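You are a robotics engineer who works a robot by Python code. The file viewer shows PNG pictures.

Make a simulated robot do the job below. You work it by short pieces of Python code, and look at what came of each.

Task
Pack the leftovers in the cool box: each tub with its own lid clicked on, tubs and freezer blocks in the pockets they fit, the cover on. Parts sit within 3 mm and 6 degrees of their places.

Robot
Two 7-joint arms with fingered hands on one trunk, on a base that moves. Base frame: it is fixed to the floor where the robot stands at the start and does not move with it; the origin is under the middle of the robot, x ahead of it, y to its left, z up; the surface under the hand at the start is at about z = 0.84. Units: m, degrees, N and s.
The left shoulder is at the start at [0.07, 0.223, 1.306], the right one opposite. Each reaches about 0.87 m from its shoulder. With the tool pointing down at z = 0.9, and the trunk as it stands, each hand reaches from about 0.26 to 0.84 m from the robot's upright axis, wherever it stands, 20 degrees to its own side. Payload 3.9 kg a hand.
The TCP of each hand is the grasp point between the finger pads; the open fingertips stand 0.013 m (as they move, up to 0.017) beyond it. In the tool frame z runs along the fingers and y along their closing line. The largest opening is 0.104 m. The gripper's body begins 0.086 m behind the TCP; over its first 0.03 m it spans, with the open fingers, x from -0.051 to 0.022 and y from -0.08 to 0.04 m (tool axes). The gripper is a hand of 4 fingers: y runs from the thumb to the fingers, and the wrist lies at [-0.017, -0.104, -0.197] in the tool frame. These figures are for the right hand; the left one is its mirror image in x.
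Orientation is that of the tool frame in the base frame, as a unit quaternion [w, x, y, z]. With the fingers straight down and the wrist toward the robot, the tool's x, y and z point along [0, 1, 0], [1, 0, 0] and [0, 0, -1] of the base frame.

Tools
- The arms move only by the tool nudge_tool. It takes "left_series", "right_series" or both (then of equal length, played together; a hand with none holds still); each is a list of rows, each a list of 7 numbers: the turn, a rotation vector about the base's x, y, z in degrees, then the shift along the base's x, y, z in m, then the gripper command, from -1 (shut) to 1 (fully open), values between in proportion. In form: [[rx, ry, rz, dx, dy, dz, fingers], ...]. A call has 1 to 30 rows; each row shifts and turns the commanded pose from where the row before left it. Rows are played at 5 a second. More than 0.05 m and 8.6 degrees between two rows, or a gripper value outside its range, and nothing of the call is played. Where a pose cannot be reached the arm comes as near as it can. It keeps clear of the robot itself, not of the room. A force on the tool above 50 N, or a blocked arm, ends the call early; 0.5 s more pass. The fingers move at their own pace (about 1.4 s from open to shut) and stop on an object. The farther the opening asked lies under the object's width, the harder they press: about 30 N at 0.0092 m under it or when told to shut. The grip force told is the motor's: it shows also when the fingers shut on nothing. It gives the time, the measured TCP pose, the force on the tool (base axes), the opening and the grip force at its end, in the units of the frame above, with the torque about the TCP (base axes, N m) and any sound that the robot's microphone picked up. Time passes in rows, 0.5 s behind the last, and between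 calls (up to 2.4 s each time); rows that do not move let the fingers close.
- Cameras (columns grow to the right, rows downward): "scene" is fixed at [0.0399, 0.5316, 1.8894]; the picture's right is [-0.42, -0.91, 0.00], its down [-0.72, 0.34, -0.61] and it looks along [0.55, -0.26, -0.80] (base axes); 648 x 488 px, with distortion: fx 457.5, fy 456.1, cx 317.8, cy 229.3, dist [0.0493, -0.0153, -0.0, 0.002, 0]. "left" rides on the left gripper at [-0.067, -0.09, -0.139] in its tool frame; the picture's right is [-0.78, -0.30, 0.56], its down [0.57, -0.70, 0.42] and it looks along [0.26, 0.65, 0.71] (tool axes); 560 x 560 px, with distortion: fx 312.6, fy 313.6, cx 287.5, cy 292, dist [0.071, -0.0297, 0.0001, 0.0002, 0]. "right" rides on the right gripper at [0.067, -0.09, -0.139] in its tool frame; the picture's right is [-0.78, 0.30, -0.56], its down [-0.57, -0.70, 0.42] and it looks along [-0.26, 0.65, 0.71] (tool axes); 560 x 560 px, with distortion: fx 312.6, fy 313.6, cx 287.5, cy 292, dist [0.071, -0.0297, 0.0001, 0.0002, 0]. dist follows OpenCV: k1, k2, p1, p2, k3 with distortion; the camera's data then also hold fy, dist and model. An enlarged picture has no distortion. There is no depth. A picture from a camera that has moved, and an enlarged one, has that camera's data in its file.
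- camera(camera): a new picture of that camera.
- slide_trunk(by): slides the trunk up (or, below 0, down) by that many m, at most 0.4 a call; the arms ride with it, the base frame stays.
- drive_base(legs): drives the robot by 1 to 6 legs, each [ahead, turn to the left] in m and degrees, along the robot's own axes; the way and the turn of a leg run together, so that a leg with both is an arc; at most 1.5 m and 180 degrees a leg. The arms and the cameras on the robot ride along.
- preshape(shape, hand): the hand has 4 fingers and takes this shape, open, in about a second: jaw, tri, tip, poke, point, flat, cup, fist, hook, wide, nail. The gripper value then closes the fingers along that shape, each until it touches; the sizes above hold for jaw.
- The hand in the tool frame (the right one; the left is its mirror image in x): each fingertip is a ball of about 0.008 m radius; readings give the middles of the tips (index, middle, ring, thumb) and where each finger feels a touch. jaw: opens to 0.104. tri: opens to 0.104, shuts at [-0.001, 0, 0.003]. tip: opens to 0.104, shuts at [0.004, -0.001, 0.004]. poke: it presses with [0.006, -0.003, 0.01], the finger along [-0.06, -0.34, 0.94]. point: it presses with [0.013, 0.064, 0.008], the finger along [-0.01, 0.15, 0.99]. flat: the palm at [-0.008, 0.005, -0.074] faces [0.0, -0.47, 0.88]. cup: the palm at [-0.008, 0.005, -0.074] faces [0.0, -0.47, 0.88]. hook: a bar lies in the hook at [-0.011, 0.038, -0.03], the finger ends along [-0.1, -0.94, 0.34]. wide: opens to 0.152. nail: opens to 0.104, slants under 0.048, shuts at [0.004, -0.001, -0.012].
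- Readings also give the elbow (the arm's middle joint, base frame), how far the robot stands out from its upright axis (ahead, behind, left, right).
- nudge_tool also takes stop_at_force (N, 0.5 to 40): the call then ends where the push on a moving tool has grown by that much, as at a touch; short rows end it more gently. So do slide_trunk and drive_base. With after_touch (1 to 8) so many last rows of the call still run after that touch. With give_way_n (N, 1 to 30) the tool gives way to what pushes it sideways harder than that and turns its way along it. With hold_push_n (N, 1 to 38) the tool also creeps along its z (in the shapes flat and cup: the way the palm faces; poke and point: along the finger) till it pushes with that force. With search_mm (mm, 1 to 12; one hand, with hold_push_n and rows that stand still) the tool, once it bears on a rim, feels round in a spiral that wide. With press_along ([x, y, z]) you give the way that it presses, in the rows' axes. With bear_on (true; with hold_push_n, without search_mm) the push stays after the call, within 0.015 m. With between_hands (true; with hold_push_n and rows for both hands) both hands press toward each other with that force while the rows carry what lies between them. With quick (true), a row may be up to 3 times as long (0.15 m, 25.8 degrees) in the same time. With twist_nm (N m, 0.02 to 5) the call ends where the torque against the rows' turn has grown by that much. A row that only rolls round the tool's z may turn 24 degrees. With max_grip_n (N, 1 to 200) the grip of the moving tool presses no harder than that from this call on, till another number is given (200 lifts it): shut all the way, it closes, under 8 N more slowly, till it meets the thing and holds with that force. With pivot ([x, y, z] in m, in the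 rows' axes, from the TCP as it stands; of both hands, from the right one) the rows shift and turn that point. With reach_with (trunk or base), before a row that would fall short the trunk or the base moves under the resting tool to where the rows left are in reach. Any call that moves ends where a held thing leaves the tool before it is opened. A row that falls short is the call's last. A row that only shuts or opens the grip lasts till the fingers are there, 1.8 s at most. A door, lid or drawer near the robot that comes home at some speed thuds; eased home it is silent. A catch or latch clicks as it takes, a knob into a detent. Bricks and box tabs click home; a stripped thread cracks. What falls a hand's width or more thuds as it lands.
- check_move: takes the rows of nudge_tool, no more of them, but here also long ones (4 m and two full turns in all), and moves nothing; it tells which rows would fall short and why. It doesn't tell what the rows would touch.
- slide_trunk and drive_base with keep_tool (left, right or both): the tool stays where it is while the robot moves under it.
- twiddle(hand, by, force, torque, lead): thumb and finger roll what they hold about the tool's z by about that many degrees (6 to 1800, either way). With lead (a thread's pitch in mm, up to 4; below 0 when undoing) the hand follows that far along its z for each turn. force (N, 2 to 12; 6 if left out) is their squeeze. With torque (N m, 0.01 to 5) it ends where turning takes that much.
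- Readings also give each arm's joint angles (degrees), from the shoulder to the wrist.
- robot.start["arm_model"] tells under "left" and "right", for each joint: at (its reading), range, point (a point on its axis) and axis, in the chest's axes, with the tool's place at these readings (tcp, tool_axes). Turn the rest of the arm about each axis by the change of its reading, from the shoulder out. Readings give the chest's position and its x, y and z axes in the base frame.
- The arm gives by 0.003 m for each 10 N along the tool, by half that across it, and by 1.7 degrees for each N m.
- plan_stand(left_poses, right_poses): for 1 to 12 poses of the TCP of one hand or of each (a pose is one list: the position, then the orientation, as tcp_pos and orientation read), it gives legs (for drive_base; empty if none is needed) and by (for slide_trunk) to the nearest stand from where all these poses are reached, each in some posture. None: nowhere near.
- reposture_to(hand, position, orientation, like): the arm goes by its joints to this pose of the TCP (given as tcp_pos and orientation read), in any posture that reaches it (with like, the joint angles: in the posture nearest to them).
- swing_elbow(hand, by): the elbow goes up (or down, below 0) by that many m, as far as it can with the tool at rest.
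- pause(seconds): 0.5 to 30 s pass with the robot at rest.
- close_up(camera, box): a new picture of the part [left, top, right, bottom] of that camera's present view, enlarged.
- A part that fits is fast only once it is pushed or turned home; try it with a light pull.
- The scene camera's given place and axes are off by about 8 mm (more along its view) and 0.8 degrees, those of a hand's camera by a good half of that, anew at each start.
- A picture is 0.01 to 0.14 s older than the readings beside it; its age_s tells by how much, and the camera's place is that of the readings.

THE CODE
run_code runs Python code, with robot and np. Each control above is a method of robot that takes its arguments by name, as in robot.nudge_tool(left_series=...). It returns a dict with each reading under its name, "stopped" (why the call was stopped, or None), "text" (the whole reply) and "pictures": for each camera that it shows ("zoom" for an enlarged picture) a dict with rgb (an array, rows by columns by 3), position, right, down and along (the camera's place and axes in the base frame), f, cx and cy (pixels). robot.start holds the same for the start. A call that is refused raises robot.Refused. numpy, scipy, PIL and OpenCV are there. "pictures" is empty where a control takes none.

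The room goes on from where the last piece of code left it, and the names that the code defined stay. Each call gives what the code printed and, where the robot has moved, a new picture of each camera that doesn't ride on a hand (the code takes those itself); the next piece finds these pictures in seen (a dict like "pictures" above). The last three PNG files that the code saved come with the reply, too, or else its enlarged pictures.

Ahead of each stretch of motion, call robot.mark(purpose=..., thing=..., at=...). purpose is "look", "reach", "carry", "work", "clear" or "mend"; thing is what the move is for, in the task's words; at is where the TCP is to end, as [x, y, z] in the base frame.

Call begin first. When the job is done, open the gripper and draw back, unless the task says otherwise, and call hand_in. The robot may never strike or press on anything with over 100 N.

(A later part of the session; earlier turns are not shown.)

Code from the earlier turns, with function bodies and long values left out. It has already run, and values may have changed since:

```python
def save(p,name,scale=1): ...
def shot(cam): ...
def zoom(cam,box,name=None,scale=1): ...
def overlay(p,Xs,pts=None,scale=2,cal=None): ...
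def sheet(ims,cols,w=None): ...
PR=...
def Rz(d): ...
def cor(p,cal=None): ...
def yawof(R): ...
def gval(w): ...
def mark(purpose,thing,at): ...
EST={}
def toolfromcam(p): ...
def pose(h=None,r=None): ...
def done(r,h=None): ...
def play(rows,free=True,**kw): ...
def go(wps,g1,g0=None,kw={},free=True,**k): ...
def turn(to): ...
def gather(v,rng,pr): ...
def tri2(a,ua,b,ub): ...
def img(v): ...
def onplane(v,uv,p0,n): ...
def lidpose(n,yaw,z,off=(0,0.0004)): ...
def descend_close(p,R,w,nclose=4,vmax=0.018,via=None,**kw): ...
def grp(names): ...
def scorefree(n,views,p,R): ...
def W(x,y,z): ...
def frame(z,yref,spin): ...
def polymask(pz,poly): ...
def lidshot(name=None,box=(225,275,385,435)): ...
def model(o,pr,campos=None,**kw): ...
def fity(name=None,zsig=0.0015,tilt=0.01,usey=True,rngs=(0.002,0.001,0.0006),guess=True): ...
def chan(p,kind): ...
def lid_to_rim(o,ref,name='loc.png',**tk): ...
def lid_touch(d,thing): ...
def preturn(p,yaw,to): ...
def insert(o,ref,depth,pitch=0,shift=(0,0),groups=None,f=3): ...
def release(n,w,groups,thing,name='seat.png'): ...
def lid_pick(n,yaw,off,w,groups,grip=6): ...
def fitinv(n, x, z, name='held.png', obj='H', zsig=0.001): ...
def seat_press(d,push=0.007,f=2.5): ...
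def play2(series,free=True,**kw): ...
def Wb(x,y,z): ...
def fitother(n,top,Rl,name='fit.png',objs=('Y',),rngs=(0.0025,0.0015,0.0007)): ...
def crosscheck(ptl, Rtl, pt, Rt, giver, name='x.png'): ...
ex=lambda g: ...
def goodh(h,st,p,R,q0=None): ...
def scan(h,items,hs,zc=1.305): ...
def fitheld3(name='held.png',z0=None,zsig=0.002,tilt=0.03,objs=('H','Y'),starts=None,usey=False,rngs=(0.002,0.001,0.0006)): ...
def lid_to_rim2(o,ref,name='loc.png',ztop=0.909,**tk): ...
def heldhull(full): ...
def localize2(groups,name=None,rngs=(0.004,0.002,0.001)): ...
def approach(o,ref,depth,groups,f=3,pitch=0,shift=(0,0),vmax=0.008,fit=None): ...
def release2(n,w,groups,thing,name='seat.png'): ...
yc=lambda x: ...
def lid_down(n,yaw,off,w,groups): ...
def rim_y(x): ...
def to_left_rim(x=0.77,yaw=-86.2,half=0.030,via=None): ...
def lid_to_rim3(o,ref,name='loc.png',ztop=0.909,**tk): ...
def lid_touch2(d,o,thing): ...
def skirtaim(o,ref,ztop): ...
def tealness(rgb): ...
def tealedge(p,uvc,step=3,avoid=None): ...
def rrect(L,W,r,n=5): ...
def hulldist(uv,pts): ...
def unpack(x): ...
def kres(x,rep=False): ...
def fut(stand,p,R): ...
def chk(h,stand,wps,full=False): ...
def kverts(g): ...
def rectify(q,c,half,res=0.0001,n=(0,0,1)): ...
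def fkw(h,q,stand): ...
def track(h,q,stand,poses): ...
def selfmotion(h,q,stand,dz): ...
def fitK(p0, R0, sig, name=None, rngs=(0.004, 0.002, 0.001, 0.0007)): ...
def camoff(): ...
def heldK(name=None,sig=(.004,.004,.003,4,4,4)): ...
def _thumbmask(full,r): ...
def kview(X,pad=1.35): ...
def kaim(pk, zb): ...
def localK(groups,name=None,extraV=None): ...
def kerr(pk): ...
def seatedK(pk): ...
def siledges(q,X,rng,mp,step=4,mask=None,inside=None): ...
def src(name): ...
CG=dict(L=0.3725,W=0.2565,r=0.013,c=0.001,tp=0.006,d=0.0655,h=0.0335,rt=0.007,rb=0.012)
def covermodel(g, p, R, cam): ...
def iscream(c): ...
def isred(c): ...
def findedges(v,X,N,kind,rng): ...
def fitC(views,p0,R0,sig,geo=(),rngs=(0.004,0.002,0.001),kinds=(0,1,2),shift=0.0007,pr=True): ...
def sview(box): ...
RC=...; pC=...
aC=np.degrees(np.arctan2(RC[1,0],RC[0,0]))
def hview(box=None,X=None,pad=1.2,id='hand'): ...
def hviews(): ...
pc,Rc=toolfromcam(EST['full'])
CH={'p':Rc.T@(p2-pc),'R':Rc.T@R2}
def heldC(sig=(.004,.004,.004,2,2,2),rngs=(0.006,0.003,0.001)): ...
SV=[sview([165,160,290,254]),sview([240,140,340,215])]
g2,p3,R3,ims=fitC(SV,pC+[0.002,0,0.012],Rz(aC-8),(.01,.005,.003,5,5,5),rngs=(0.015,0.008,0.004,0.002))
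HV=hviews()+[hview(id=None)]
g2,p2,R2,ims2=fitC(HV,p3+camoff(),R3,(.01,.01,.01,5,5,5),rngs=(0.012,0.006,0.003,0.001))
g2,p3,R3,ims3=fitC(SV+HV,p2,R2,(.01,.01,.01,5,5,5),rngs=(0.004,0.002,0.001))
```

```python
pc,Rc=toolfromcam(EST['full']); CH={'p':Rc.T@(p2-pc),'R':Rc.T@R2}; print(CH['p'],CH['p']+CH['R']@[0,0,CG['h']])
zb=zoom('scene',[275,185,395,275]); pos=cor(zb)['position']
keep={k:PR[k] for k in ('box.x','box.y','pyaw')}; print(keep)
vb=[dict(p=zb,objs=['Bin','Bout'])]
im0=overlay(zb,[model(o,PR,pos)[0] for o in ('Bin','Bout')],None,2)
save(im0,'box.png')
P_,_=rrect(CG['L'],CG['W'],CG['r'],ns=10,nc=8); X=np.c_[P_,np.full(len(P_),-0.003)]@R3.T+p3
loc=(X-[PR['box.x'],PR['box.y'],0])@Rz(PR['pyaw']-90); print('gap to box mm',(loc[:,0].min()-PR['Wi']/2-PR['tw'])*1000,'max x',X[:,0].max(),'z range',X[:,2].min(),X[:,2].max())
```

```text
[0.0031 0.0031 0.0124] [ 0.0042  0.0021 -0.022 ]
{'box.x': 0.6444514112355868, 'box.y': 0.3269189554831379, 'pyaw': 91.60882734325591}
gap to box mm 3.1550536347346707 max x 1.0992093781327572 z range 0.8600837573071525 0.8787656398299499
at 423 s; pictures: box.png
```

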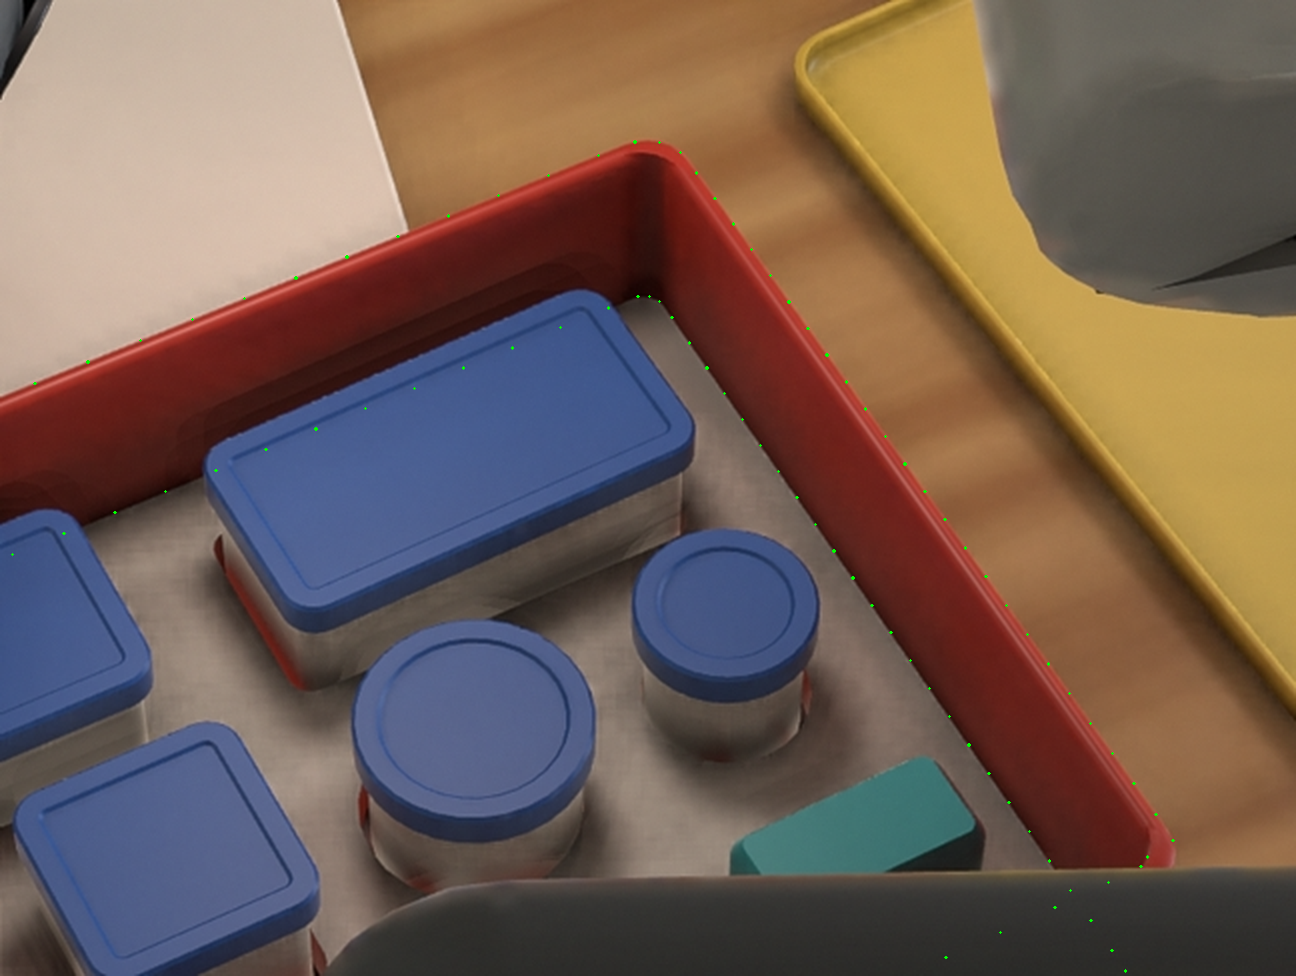

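```python
BOX=np.array([PR['box.x'],PR['box.y']]); ZON=PR['zr']+CG['tp']
def caim(xy_,ztop,level=True):
    p,R=pose(); Rt=Rz(PR['pyaw'])@CH['R'].T if level else Rz(PR['pyaw']-np.degrees(np.arctan2(*(R@CH['R'])[1::-1,0])))@R
    return np.r_[xy_,ztop]-Rt@CH['p'],Rt
mark('carry','cover',caim(BOX,ZON)[0])
pt,Rt=caim([0.937,0.366],0.897,level=False); print(pt,yawof(Rt))
r=go([(pt,Rt)],-1,wmax=4,ramp=1.5)
def bothC(boxes,guess=None,rngs=(0.012,0.006,0.003,0.001),name='cv.png'):
    pc,Rc=toolfromcam(EST['full']); SV=[sview(b_) for b_ in boxes]; HV=hviews()+[hview(id=None)]
    p0,R0=guess or (pc+Rc@CH['p'],Rc@CH['R'])
    print('hand ',end=''); _,p2,R2,_=fitC(HV,p0,R0,(.01,.01,.01,5,5,5),rngs=rngs)
    for v in HV: v['id']='hand'
    print('both ',end=''); _,p3,R3,ims=fitC(SV+HV,p2-camoff(),R2,(.01,.01,.01,5,5,5),rngs=(0.004,0.002,0.001))
    CH['p'],CH['R']=Rc.T@(p2-pc),Rc.T@R3; print('  in tool mm',(CH['p']*1000).round(1),'bar',((CH['p']+CH['R']@[0,0,CG['h']])*1000).round(1),'turn in hand %.2f'%(np.degrees(np.arctan2(R3[1,0],R3[0,0]))-90-yawof(Rc)))
    EST['p']=p3-Rc@CH['p']; EST['var']=0.0003**2
    save(sheet(ims[:len(SV)]+ims[-1:],3),name); return p3,R3
p3,R3=bothC([[160,160,290,258],[235,130,345,213]])
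```

```text
[0.9347 0.3622 0.9094] 13.971776926501922
t 424.6 stop=None left [0.9336 0.36   0.9112] F [-0.3, -1.0, -4.1] T [-0.05, -0.02, 0.0] open 0.0 grip 29.7 
  q [30.6, 24.1, -19.9, 69.1, 0.5, -71.2, 61.0] elbow [0.5291, 0.531, 1.0903] base [0.1692, 0.3531, -24.8] chest z 1.3056
   left_touch : [[-0.0064, 0.0066, -0.016], [0.0119, 0.0095, -0.0147], None, [-0.0015, -0.0074, -0.0194]]
   reading minus reckoning mm [-0.7 -1.5  1.9]
   est [0.9344 0.3615 0.9103] yaw 13.86 [ 0.0018 -0.0001 -1.    ] tips [[-0.0072, 0.0045, 0.0039], [0.0114, -0.0018, 0.0], [0.0297, -0.0035, -0.0637], [-0.0002, -0.0047, -0.0003]]
hand cover [0.9375 0.3655 0.8984] a 91.59 lean deg [-4.09  0.78] sd [0.33 0.18 0.34] [0.1  0.09 0.17] 10/0.12 36/0.16 22/0.06 33/0.18 97/0.13 {}
both cover [0.9403 0.366  0.8971] a 91.56 lean deg [-2.97  0.97] sd [0.27 0.07 0.3 ] [0.05 0.05 0.05] 152/0.09 109/0.27 11/0.25 30/0.05 11/0.18 31/0.53 85/0.26 {'hand': array([0.6, 0.4, 1.2])}
  in tool mm [ 3.2  3.8 13. ] bar [  4.2   2.3 -21.3] turn in hand -12.30
at 425 s; pictures: scene, cv.png
```

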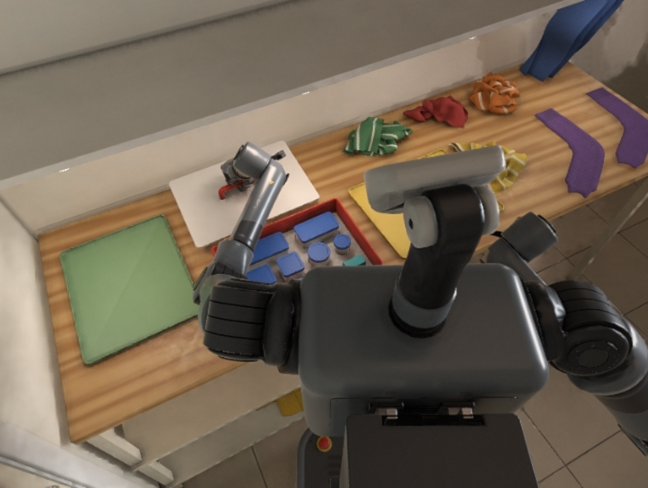

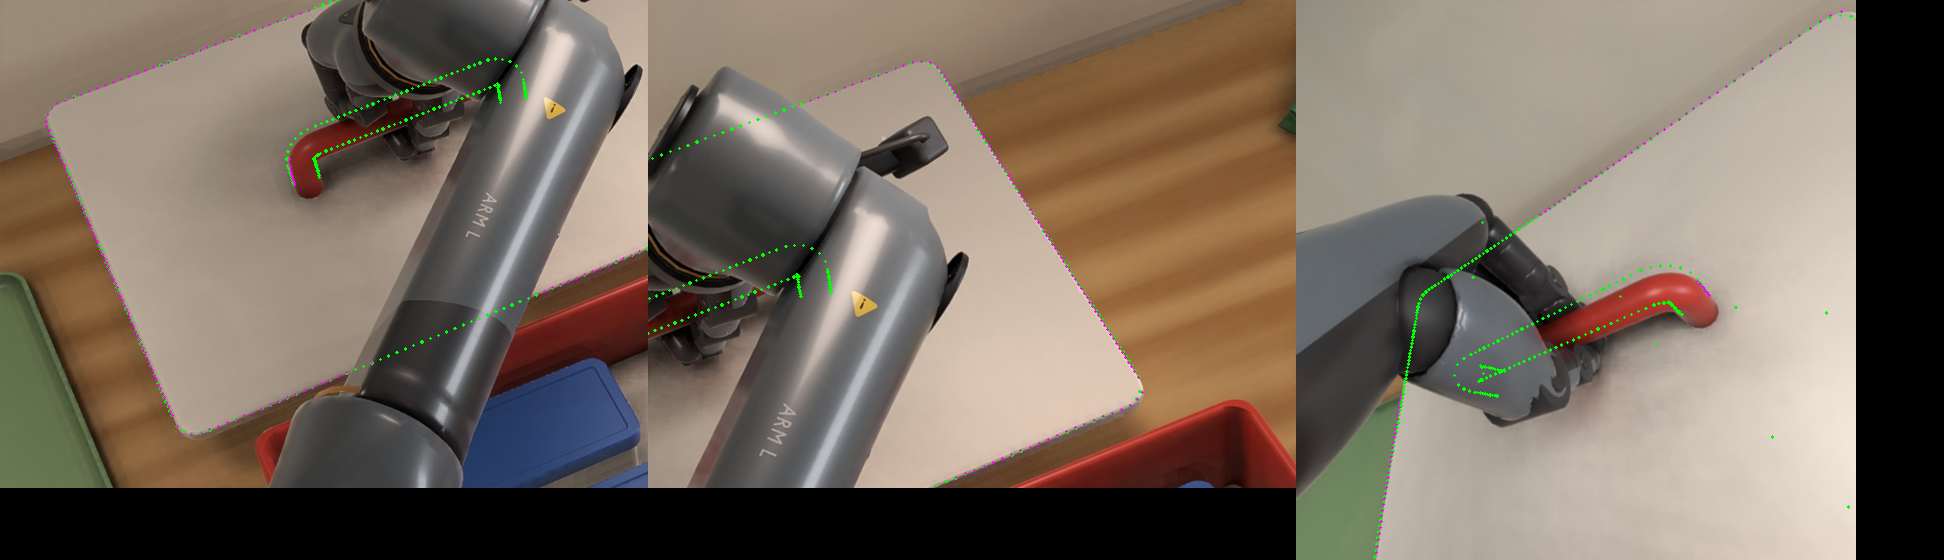

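```python
EST['full']=shot('left')
def bothC(boxes,guess=None,rngs=(0.012,0.006,0.003,0.001),name='cv.png'):
    pc,Rc=toolfromcam(EST['full']); SV=[dict(sview(b_),kinds=(0,2)) for b_ in boxes]; HV=hviews()+[hview(id=None)]
    p0,R0=guess or (pc+Rc@CH['p'],Rc@CH['R'])
    print('hand ',end=''); _,p2,R2,_=fitC(HV,p0,R0,(.01,.01,.01,5,5,5),rngs=rngs)
    for v in HV: v['id']='hand'
    print('both ',end=''); _,p3,R3,ims=fitC(SV+HV,p2,R2,(.01,.01,.01,5,5,5),rngs=(0.003,0.002,0.001),shift=0.001)
    CH['p'],CH['R']=Rc.T@(p2-pc),Rc.T@R3; print('  in tool mm',(CH['p']*1000).round(1),'bar',((CH['p']+CH['R']@[0,0,CG['h']])*1000).round(1),'turn in hand %.2f'%(np.degrees(np.arctan2(R3[1,0],R3[0,0]))-90-yawof(Rc)))
    EST['p']=p3-Rc@CH['p']; EST['var']=0.0003**2
    save(sheet(ims[:len(SV)]+ims[-1:],3),name); return p3,R3
p3,R3=bothC([[160,160,290,258],[235,130,345,213]])
z1=zoom('scene',[180,215,240,260]); z2=zoom('scene',[280,175,340,220])
X,N,kd=covermodel(CG,p3,R3,cor(z1)['position'])
save(sheet([overlay(z,[X],None,1) for z in (z1,z2)],2),'edge.png')
```

```text
hand cover [0.9374 0.3655 0.8984] a 91.59 lean deg [-4.08  0.78] sd [0.33 0.18 0.34] [0.1  0.09 0.17] 8/0.12 36/0.16 22/0.06 33/0.18 97/0.13 {}
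both cover [0.9373 0.3659 0.8975] a 91.65 lean deg [-4.08  0.77] sd [0.34 0.07 0.28] [0.05 0.06 0.04] 127/0.03 89/0.04 8/0.18 35/0.13 22/0.05 33/0.17 97/0.14 {'hand': array([ 0.2, -0.4,  0.9])}
  in tool mm [ 3.2  3.8 13. ] bar [  4.2   1.6 -21.3] turn in hand -12.21
at 425 s; pictures: cv.png, edge.png
```

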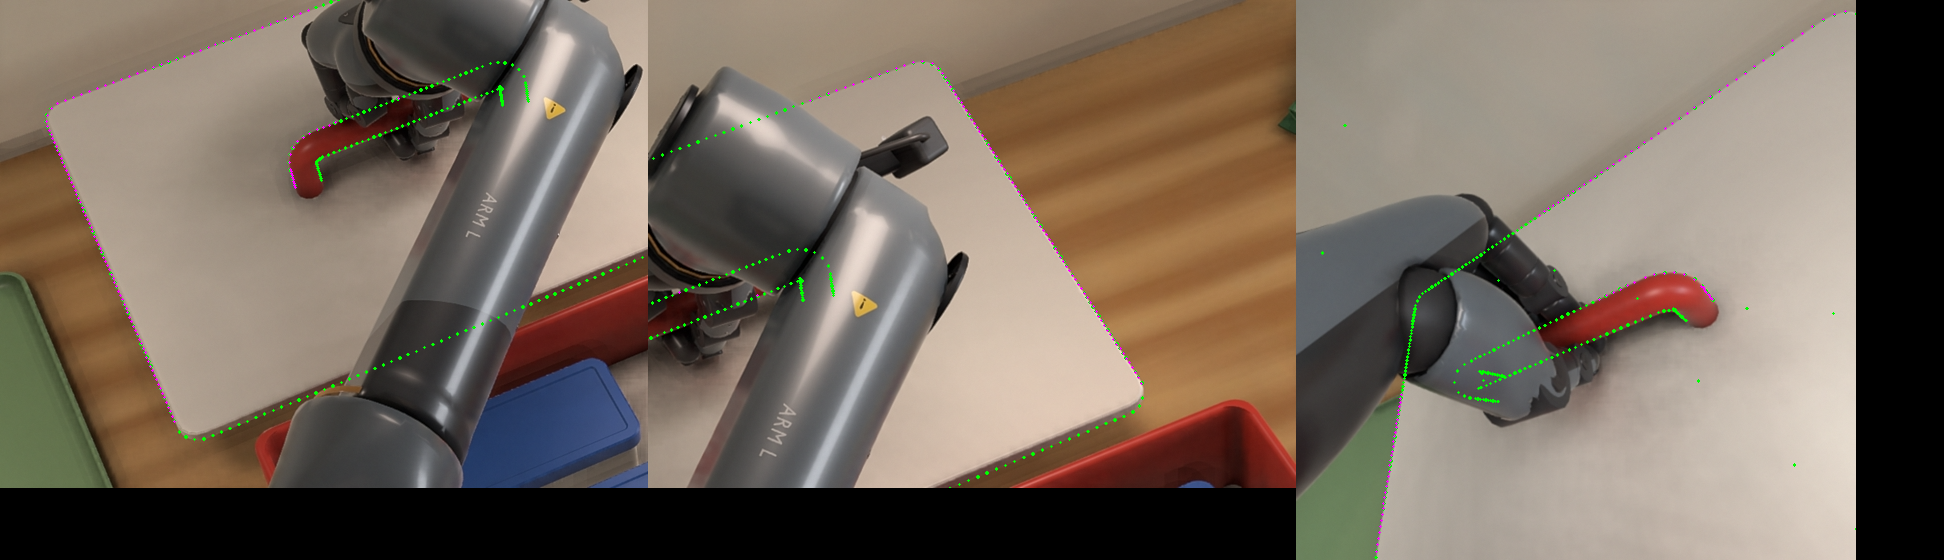

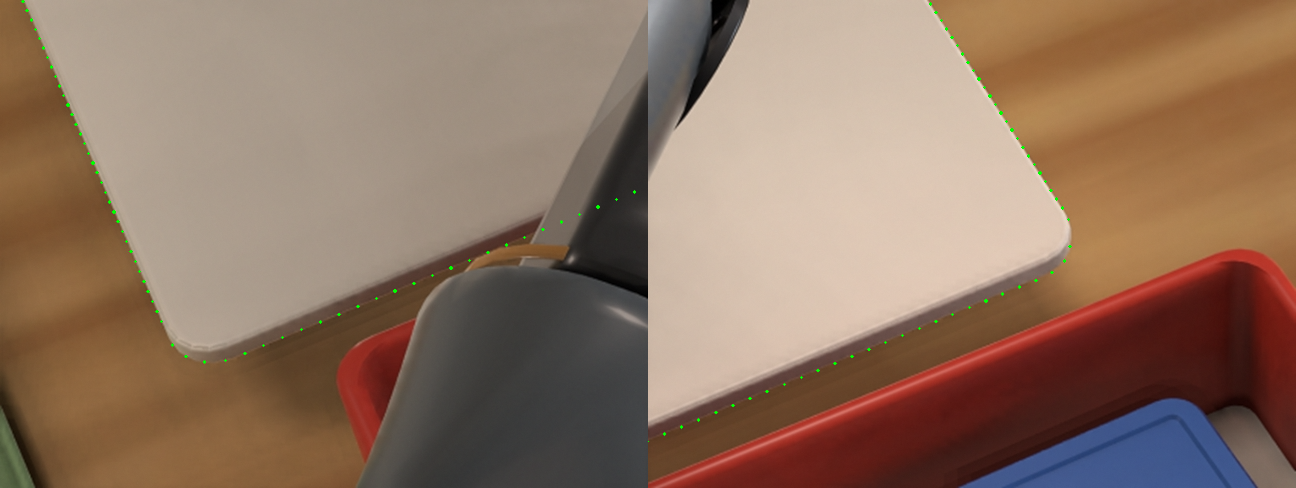

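```python
p1,Rt=caim([0.935,0.366],0.958); p2,_=caim(BOX,0.958); p3_,_=caim(BOX,0.947); print(p1,p3_,Rt[:,2],yawof(Rt))
r=go([(p1,Rt),(p2,Rt),(p3_,Rt)],-1,vmax=0.03,blend=0.03,ramp=3)
save(EST['full'],'l.png',1)
```

```text
[0.933  0.3618 0.9711] [0.6424 0.3227 0.9601] [-0.0695  0.0135 -0.9975] 13.7852655456705
t 428.8 stop=None left [0.6415 0.3242 0.9618] F [-0.2, -0.2, -3.5] T [-0.02, 0.01, 0.03] open 0.0 grip 30.2 
  q [0.9, 19.8, -36.0, 124.9, -17.1, -106.8, 71.1] elbow [0.3857, 0.5837, 1.0292] base [0.1692, 0.3531, -24.8] chest z 1.3045
   left_touch : [[-0.0075, 0.0058, -0.0169], [0.0128, 0.0103, -0.0138], None, [-0.0022, -0.0079, -0.0184]]
   reading minus reckoning mm [-0.5  1.7  1.7]
   est [0.642  0.3241 0.9615] yaw 13.94 [-0.0707  0.0163 -0.9974] tips [[-0.0069, 0.0042, 0.0053], [0.0114, -0.0018, 0.0], [0.0297, -0.0035, -0.0637], [0.0007, -0.0049, -0.0002]]
at 429 s; pictures: scene, l.png
```

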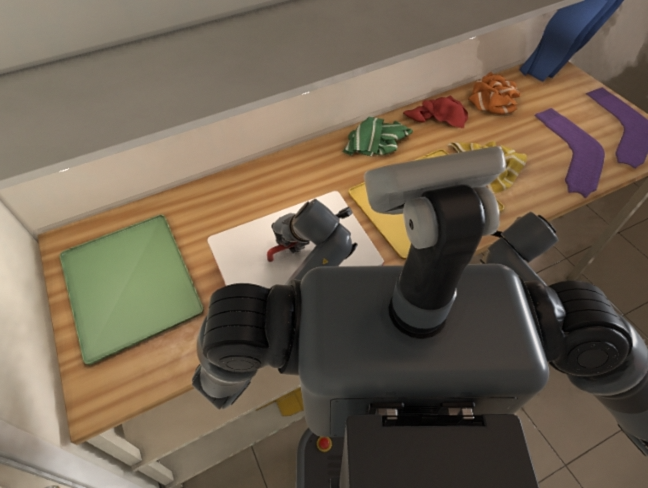

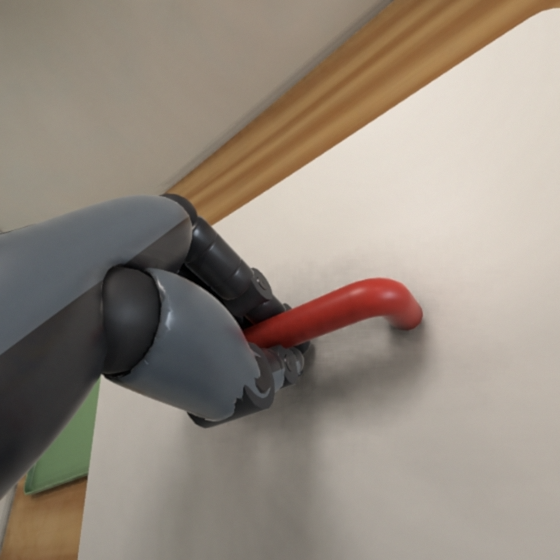

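```python
def hviews(): return [hview([380,0,560,180],id=None),hview([205,80,385,260],id=None),hview([240,220,440,420],id=None),hview([10,380,190,560],id=None)]
SB=[[195,205,305,288],[295,180,405,263]]
def cerr(p3,R3): print('cover off the box mm',((p3[:2]-BOX)*1000).round(1),'above seat %.1f'%((p3[2]-ZON)*1000),'turn %.2f'%(np.degrees(np.arctan2(R3[1,0],R3[0,0]))-PR['pyaw']),'lean',np.degrees(R3[:2,2]).round(2))
p3,R3=bothC(SB); cerr(p3,R3)
```

```text
hand cover [0.645  0.3293 0.9489] a 90.63 lean deg [-3.   -1.61] sd [0.24 0.17 0.27] [0.09 0.09 0.14] 18/0.20 25/0.22 37/0.13 34/0.16 111/0.16 {}
both cover [0.6443 0.3293 0.948 ] a 90.73 lean deg [-2.94 -1.58] sd [0.4  0.19 0.49] [0.05 0.05 0.05] 92/0.05 84/0.04 19/0.26 25/0.13 37/0.15 34/0.16 110/0.16 {'hand': array([0.5, 0. , 0.9])}
  in tool mm [ 3.5  4.5 12.8] bar [  4.2   0.4 -21.3] turn in hand -13.22
cover off the box mm [-0.1  2.4] above seat 25.4 turn -0.88 lean [-2.94 -1.58]
at 429 s; pictures: cv.png
```

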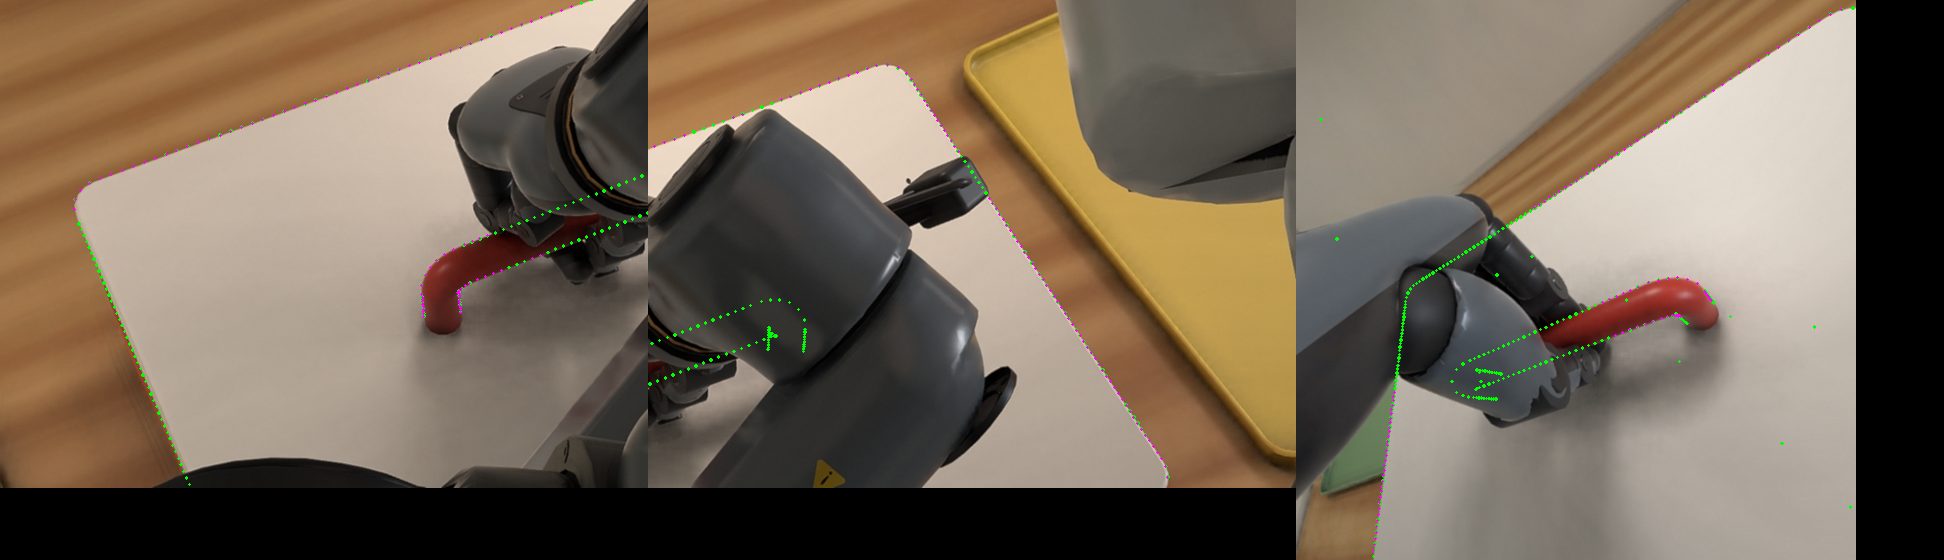

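```python
pt,Rt=caim(BOX,ZON+0.015); p,R=pose(); print(pt-p,Rt[:,2],yawof(Rt))
r=go([(pt,Rt)],-1,n=4)
```

```text
[ 0.0009 -0.0021 -0.0101] [-0.1217 -0.0132 -0.9925] 14.784397528922936
t 429.8 stop=None left [0.6406 0.3217 0.9519] F [-0.5, -0.7, -3.9] T [-0.02, 0.02, 0.01] open 0.0 grip 30.2 
  q [0.7, 18.5, -34.3, 123.5, -14.6, -106.2, 71.0] elbow [0.3819, 0.5802, 1.0245] base [0.1692, 0.3531, -24.8] chest z 1.3045
   left_touch : [[-0.0071, 0.0076, -0.0174], [0.0122, 0.0106, -0.015], None, [-0.0018, -0.0072, -0.0189]]
   reading minus reckoning mm [-1.4 -0.4  1. ]
   est [0.642  0.3224 0.9512] yaw 14.68 [-0.1194 -0.0095 -0.9928] tips [[-0.0069, 0.0042, 0.0053], [0.0114, -0.0018, 0.0], [0.0297, -0.0035, -0.0637], [0.0004, -0.0038, 0.0009]]
at 430 s; pictures: scene
```

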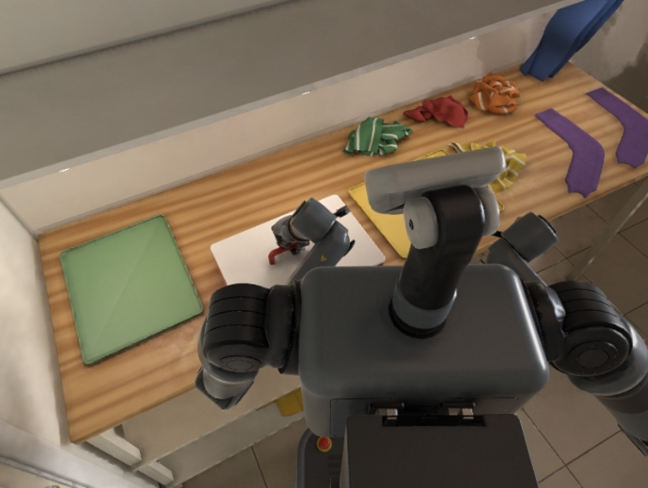

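```python
EST['full']=shot('left'); p3,R3=bothC(SB); cerr(p3,R3); print('bar off',((p3+R3@[0,0,CG['h']])[:2]-BOX)*1000)
```

```text
hand cover [0.6431 0.327  0.9388] a 91.92 lean deg [2.51 0.23] sd [0.23 0.15 0.25] [0.08 0.09 0.14] 19/0.10 24/0.18 38/0.14 33/0.19 94/0.19 {}
both cover [0.6433 0.3268 0.9377] a 92.03 lean deg [2.44 0.17] sd [0.41 0.19 0.51] [0.05 0.05 0.05] 88/0.06 75/0.06 19/0.15 24/0.20 38/0.15 33/0.17 94/0.20 {'hand': array([-0.1,  0.2,  0.9])}
  in tool mm [ 3.5  4.1 12.8] bar [  4.    1.5 -21.5] turn in hand -12.64
cover off the box mm [-1.2 -0.1] above seat 15.0 turn 0.43 lean [2.44 0.17]
bar off [ 0.3014 -0.0167]
at 430 s; pictures: cv.png
```

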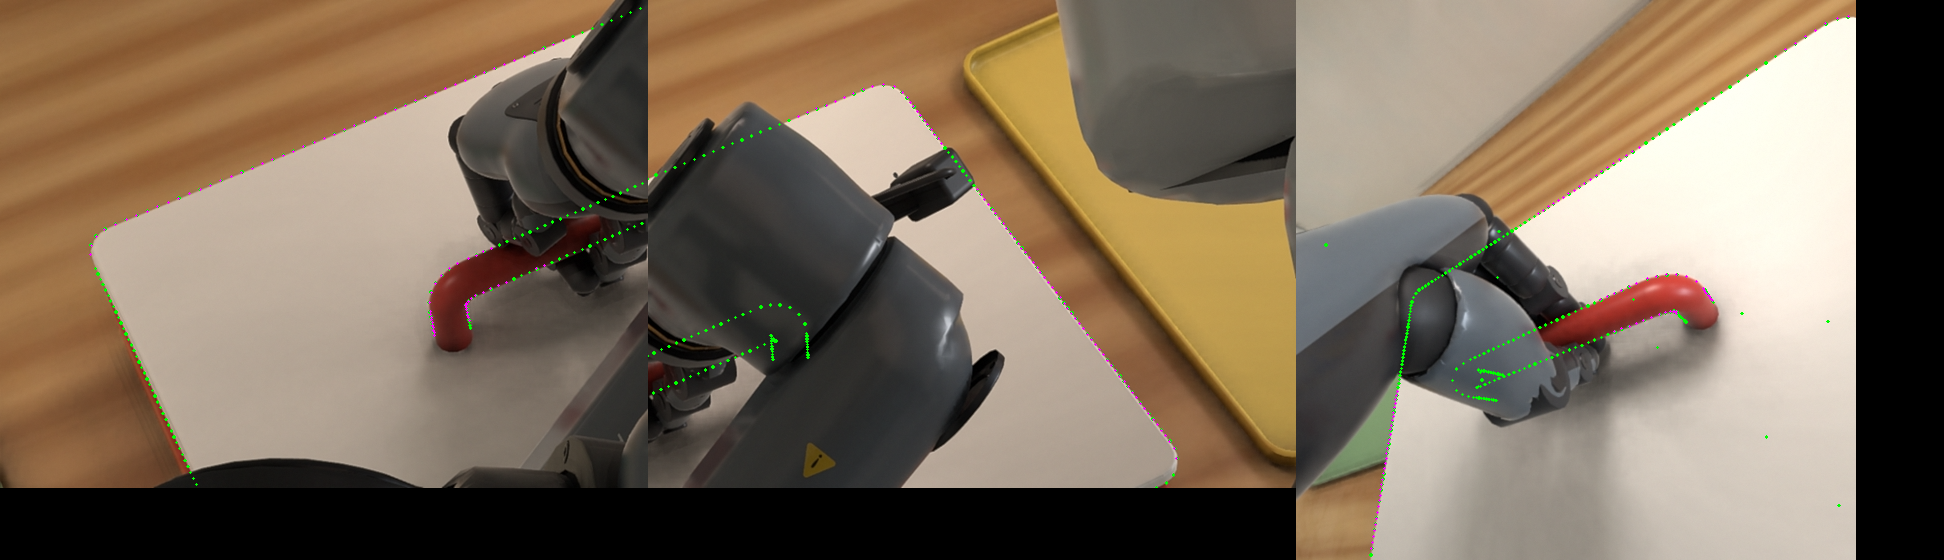

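```python
rows=[[0,0,-0.35,0,0,-0.002,-1]]+[[0,0,0,0,0,-0.0025,-1]]*6
r=play(rows,stop_at_force=9)
p3,R3=bothC(SB); cerr(p3,R3); print('bar off',((p3+R3@[0,0,CG['h']])[:2]-BOX)*1000)
```

```text
t 431.5 stop=stopped in row 6 (left hand): the force on the tool changed by as much as was asked; the commanded pose now lies on the row's line, as far along as the tool got left [0.6425 0.3197 0.9433] F [0.3, 0.4, -3.3] T [0.0, 0.0, -0.04] open 0.0 grip 30.2 
  q [0.2, 18.5, -34.5, 122.4, -14.9, -104.5, 71.5] elbow [0.3808, 0.5817, 1.0239] base [0.1692, 0.3531, -24.8] chest z 1.3044
   left_touch : [[-0.0072, 0.0086, -0.0169], [0.0126, 0.011, -0.0145], None, [0.0004, -0.0046, -0.0063]]
   est [0.6428 0.3203 0.9432] yaw 14.60 [-0.1172 -0.0117 -0.993 ] tips [[-0.0069, 0.0042, 0.0053], [0.0114, -0.0018, 0.0], [0.0297, -0.0035, -0.0637], [0.0004, -0.0038, 0.0009]]
hand cover [0.6453 0.3255 0.9298] a 91.53 lean deg [ 1.   -0.23] sd [0.22 0.15 0.26] [0.08 0.09 0.14] 19/0.18 24/0.21 38/0.15 34/0.19 111/0.16 {}
both cover [0.6457 0.3258 0.9288] a 91.61 lean deg [ 0.99 -0.26] sd [0.41 0.19 0.51] [0.05 0.05 0.05] 89/0.04 77/0.03 19/0.21 24/0.19 37/0.15 34/0.17 110/0.17 {'hand': array([-0.3, -0.2,  0.9])}
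  in tool mm [ 3.6  4.9 12.8] bar [  4.    1.4 -21.4] turn in hand -12.99
cover off the box mm [ 1.2 -1.1] above seat 6.1 turn -0.00 lean [ 0.99 -0.26]
bar off [ 1.8085 -1.2808]
at 432 s; pictures: scene, cv.png
```

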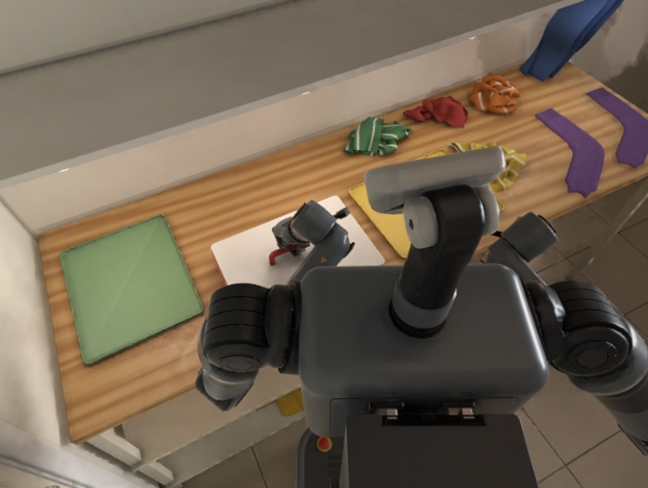

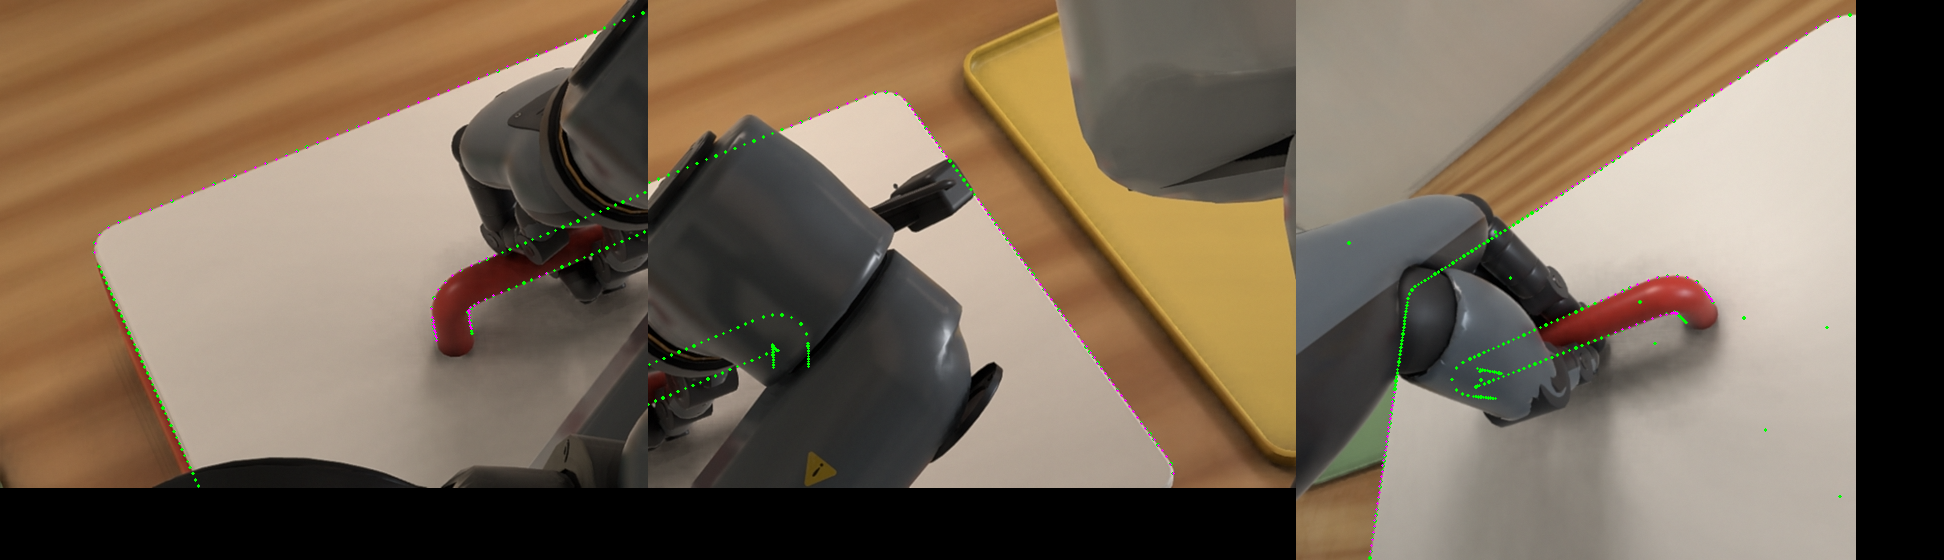

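```python
rows=[[0,0,0,-0.0015,0.0014,0,-1],[0,0,0,0,0,-0.001,-1]]+[[0,0,0,0,0,-0.002,-1]]*4
r=play(rows,stop_at_force=8)
p3,R3=bothC(SB); cerr(p3,R3); print('bar off',((p3+R3@[0,0,CG['h']])[:2]-BOX)*1000)
```

```text
t 433.3 stop=stopped in row 6 (left hand): the force on the tool changed by as much as was asked; the commanded pose now lies on the row's line, as far along as the tool got left [0.6405 0.3217 0.9402] F [0.4, 0.6, -2.1] T [-0.13, -0.15, 0.0] open 0.0 grip 29.9 
  q [-0.7, 18.7, -34.6, 122.6, -15.2, -103.6, 71.6] elbow [0.3784, 0.5842, 1.0232] base [0.1692, 0.3531, -24.8] chest z 1.3044
   left_touch : [[-0.0071, 0.0075, -0.0169], [0.0128, 0.0108, -0.0134], None, [0.0011, -0.0041, -0.0066]]
   est [0.6405 0.3224 0.9403] yaw 14.49 [-0.1127 -0.0153 -0.9935] tips [[-0.0068, 0.0058, 0.0053], [0.0114, -0.0018, 0.0], [0.0297, -0.0035, -0.0637], [0.0004, -0.0038, 0.0009]]
hand cover [0.6432 0.3277 0.9271] a 91.57 lean deg [ 0.04 -0.03] sd [0.22 0.15 0.23] [0.08 0.09 0.13] 19/0.20 24/0.22 37/0.13 34/0.18 111/0.17 {}
both cover [0.644  0.3274 0.9263] a 91.67 lean deg [ 0.05 -0.04] sd [0.43 0.2  0.53] [0.05 0.05 0.05] 88/0.07 78/0.05 19/0.23 24/0.17 37/0.14 34/0.16 111/0.16 {'hand': array([-0.8,  0.3,  0.7])}
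  in tool mm [ 3.6  5.2 12.9] bar [  4.    1.3 -21.2] turn in hand -12.81
cover off the box mm [-0.5  0.5] above seat 3.6 turn 0.06 lean [ 0.05 -0.04]
bar off [-0.4305  0.489 ]
at 433 s; pictures: scene, cv.png
```

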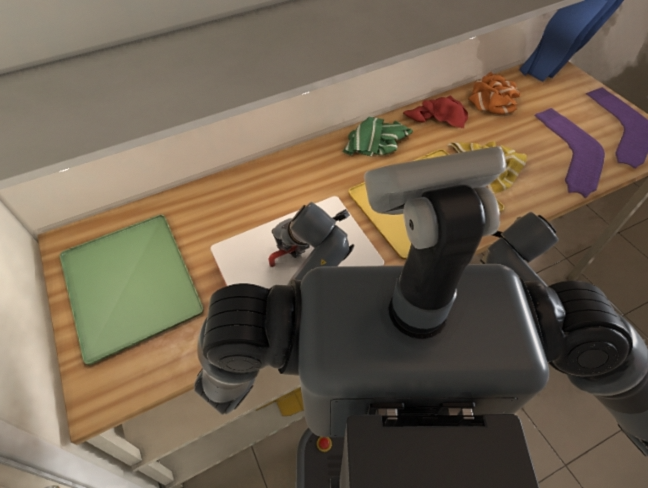

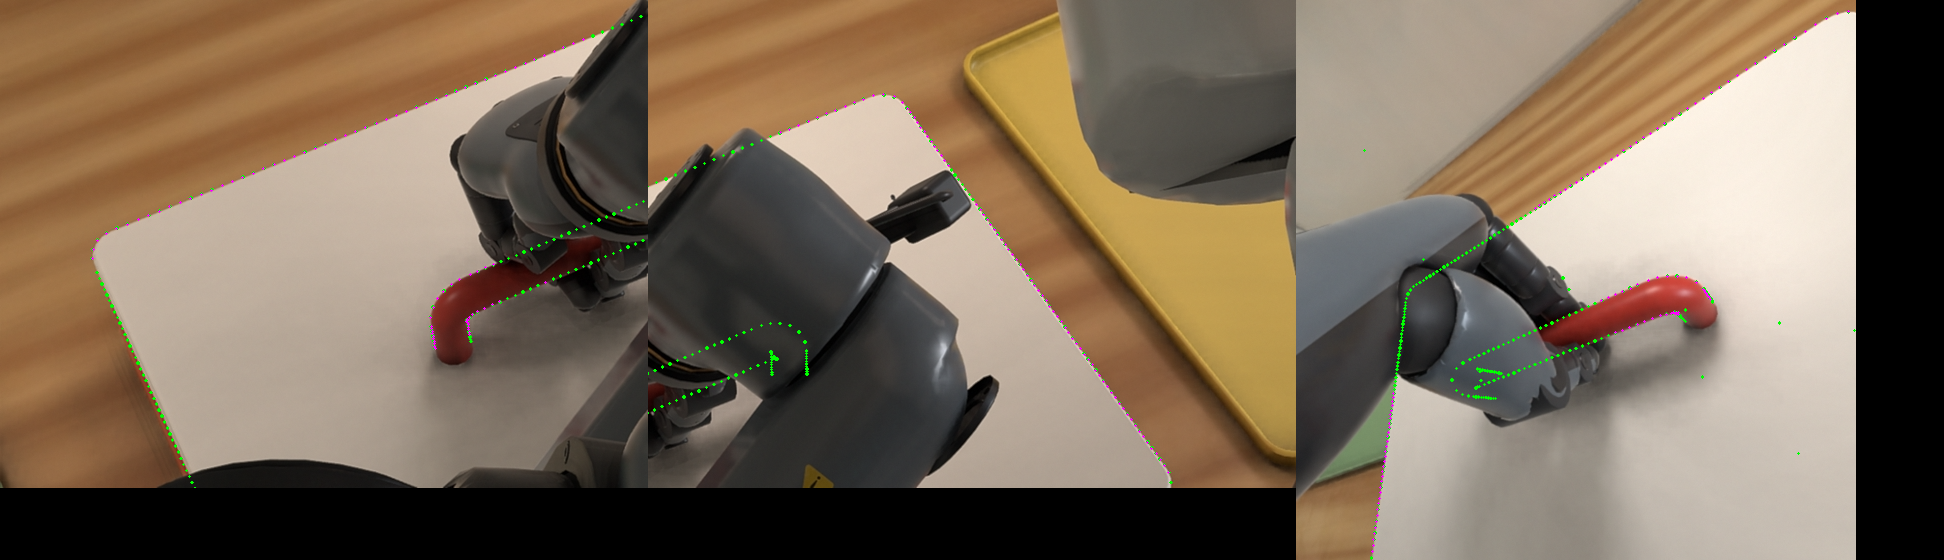

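```python
mark('work','cover',EST['p']-[0,0,0.002])
r=play([[0,0,0,0,0,-0.002,-1]]*3,free=False,stop_at_force=28)
p3,R3=bothC(SB); cerr(p3,R3)
```

```text
t 434.1 stop=None left [0.6403 0.3221 0.9399] F [1.1, -0.3, 6.8] T [-0.12, -0.19, 0.05] open 0.0 grip 29.7 
  q [-1.0, 18.8, -34.6, 122.6, -15.6, -103.1, 71.8] elbow [0.3729, 0.5887, 1.0246] base [0.1692, 0.3531, -24.8] chest z 1.3052
   left_touch : [[-0.0099, 0.0069, 0.0121], [0.0113, 0.0107, -0.0145], None, [0.0011, -0.0042, -0.0062]]
   est [0.6407 0.3225 0.9398] yaw 14.52 [-0.1062 -0.0192 -0.9942] tips [[-0.0069, 0.005, 0.0049], [0.0114, -0.0018, 0.0], [0.0297, -0.0035, -0.0637], [0.0004, -0.0038, 0.0009]]
hand cover [0.6437 0.3274 0.9266] a 91.46 lean deg [-0.    0.03] sd [0.22 0.15 0.26] [0.08 0.09 0.14] 19/0.19 24/0.22 37/0.13 34/0.18 110/0.18 {}
both cover [0.6441 0.3277 0.9257] a 91.57 lean deg [0.02 0.02] sd [0.42 0.19 0.51] [0.05 0.05 0.05] 88/0.04 78/0.02 19/0.22 24/0.15 37/0.13 34/0.19 113/0.17 {'hand': array([-0.4, -0.3,  0.9])}
  in tool mm [ 3.6  5.  12.8] bar [  3.9   1.3 -21.4] turn in hand -12.95
cover off the box mm [-0.4  0.8] above seat 3.0 turn -0.04 lean [0.02 0.02]
at 434 s; pictures: scene, cv.png
```

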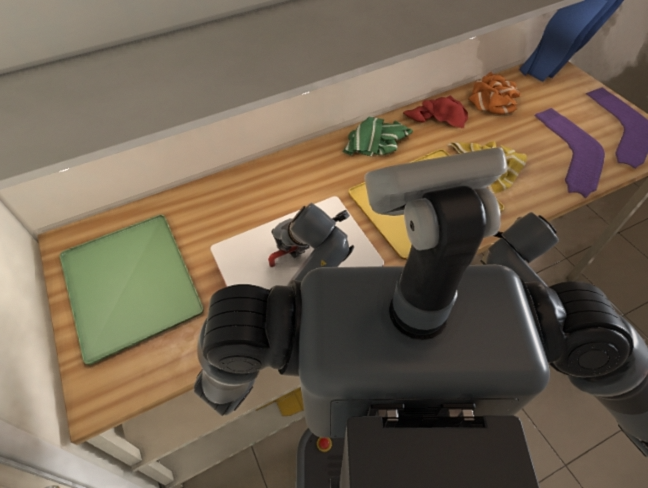

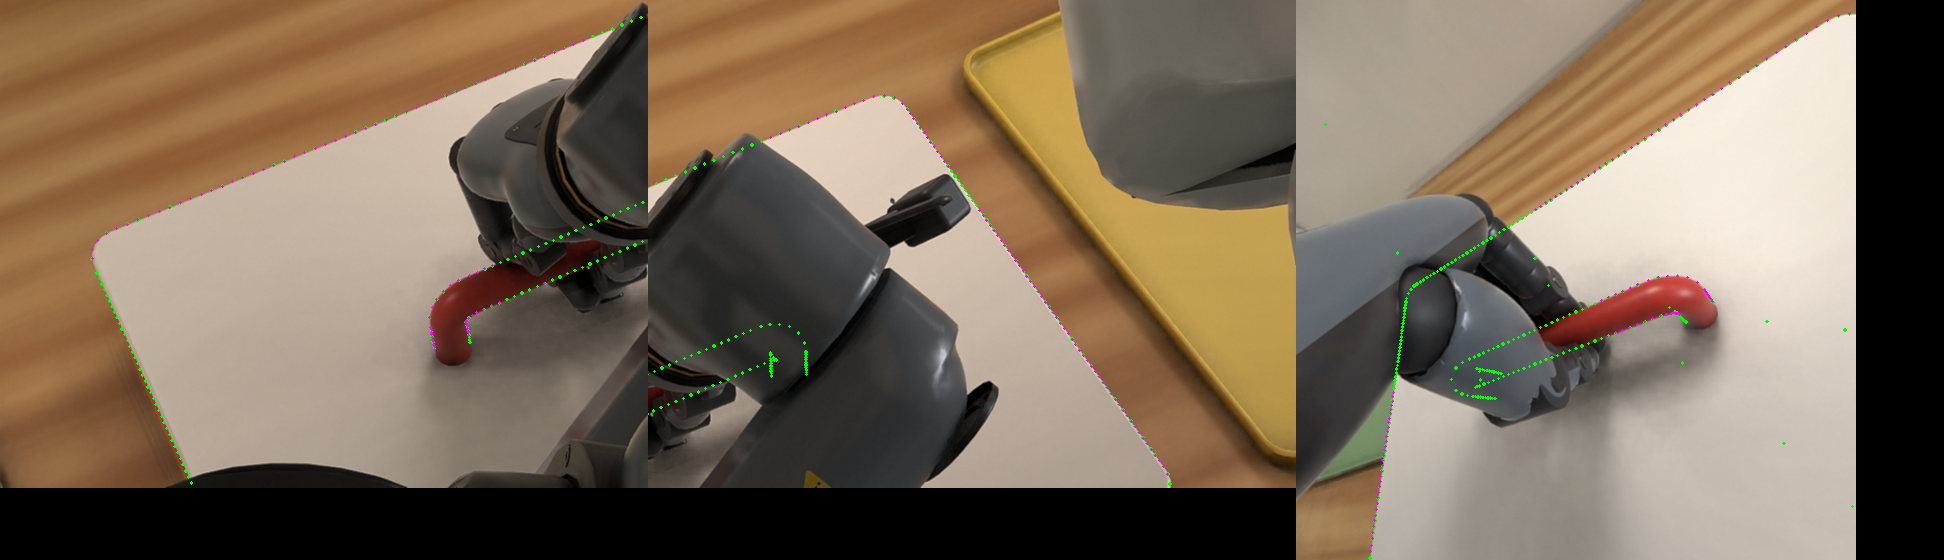

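```python
p,R=pose(); mark('clear','cover',[0.64,0.66,0.99])
rows=[[0,0,0,0,0,0.003,gval(0.006)],[0,0,0,0,0,0.002,gval(0.02)],[0,0,0,0,0,0.004,gval(0.034)],[0,0,0,0,0,0.005,gval(0.046)],[0,0,0,0,0,0.014,gval(0.05)],[0,0,0,0,0,0.022,gval(0.05)],[0,0,0,0,0,0.015,gval(0.05)]]
r=play(rows,free=False)
pc,Rc=toolfromcam(EST['full'])
p3,R3=bothC(SB,guess=(p3+camoff(),R3),rngs=(0.004,0.002,0.001)); cerr(p3,R3)
```

```text
t 435.9 stop=None left [0.6412 0.3227 1.0011] F [0.2, -0.5, -1.1] T [-0.02, 0.0, 0.01] open 0.0497 grip 0.1 
  q [4.4, 16.4, -32.0, 128.0, -14.4, -114.0, 67.0] elbow [0.3996, 0.5606, 1.0238] base [0.1692, 0.3531, -24.8] chest z 1.3044
   est [0.6417 0.3231 1.0012] yaw 14.54 [-0.1169 -0.0142 -0.993 ] tips [[-0.0096, 0.0325, 0.004], [0.0111, 0.0343, 0.0032], [0.0302, -0.0065, -0.0542], [-0.0001, -0.0339, 0.003]]
hand cover [0.6439 0.3277 0.9274] a 91.52 lean deg [0.1  0.03] sd [0.14 0.16 0.26] [0.09 0.09 0.09] 21/0.21 23/0.16 81/0.13 28/0.17 149/0.19 {}
both cover [0.6437 0.3276 0.9259] a 91.55 lean deg [0.09 0.  ] sd [0.37 0.19 0.5 ] [0.05 0.04 0.05] 105/0.04 60/0.03 22/0.21 23/0.15 81/0.12 28/0.17 149/0.18 {'hand': array([0.2, 0.1, 1.5])}
  in tool mm [ 2.6 11.4 73. ] bar [ 3.1  7.4 38.9] turn in hand -12.98
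cover off the box mm [-0.7  0.7] above seat 3.2 turn -0.06 lean [0.09 0.  ]
at 436 s; pictures: scene, cv.png
```

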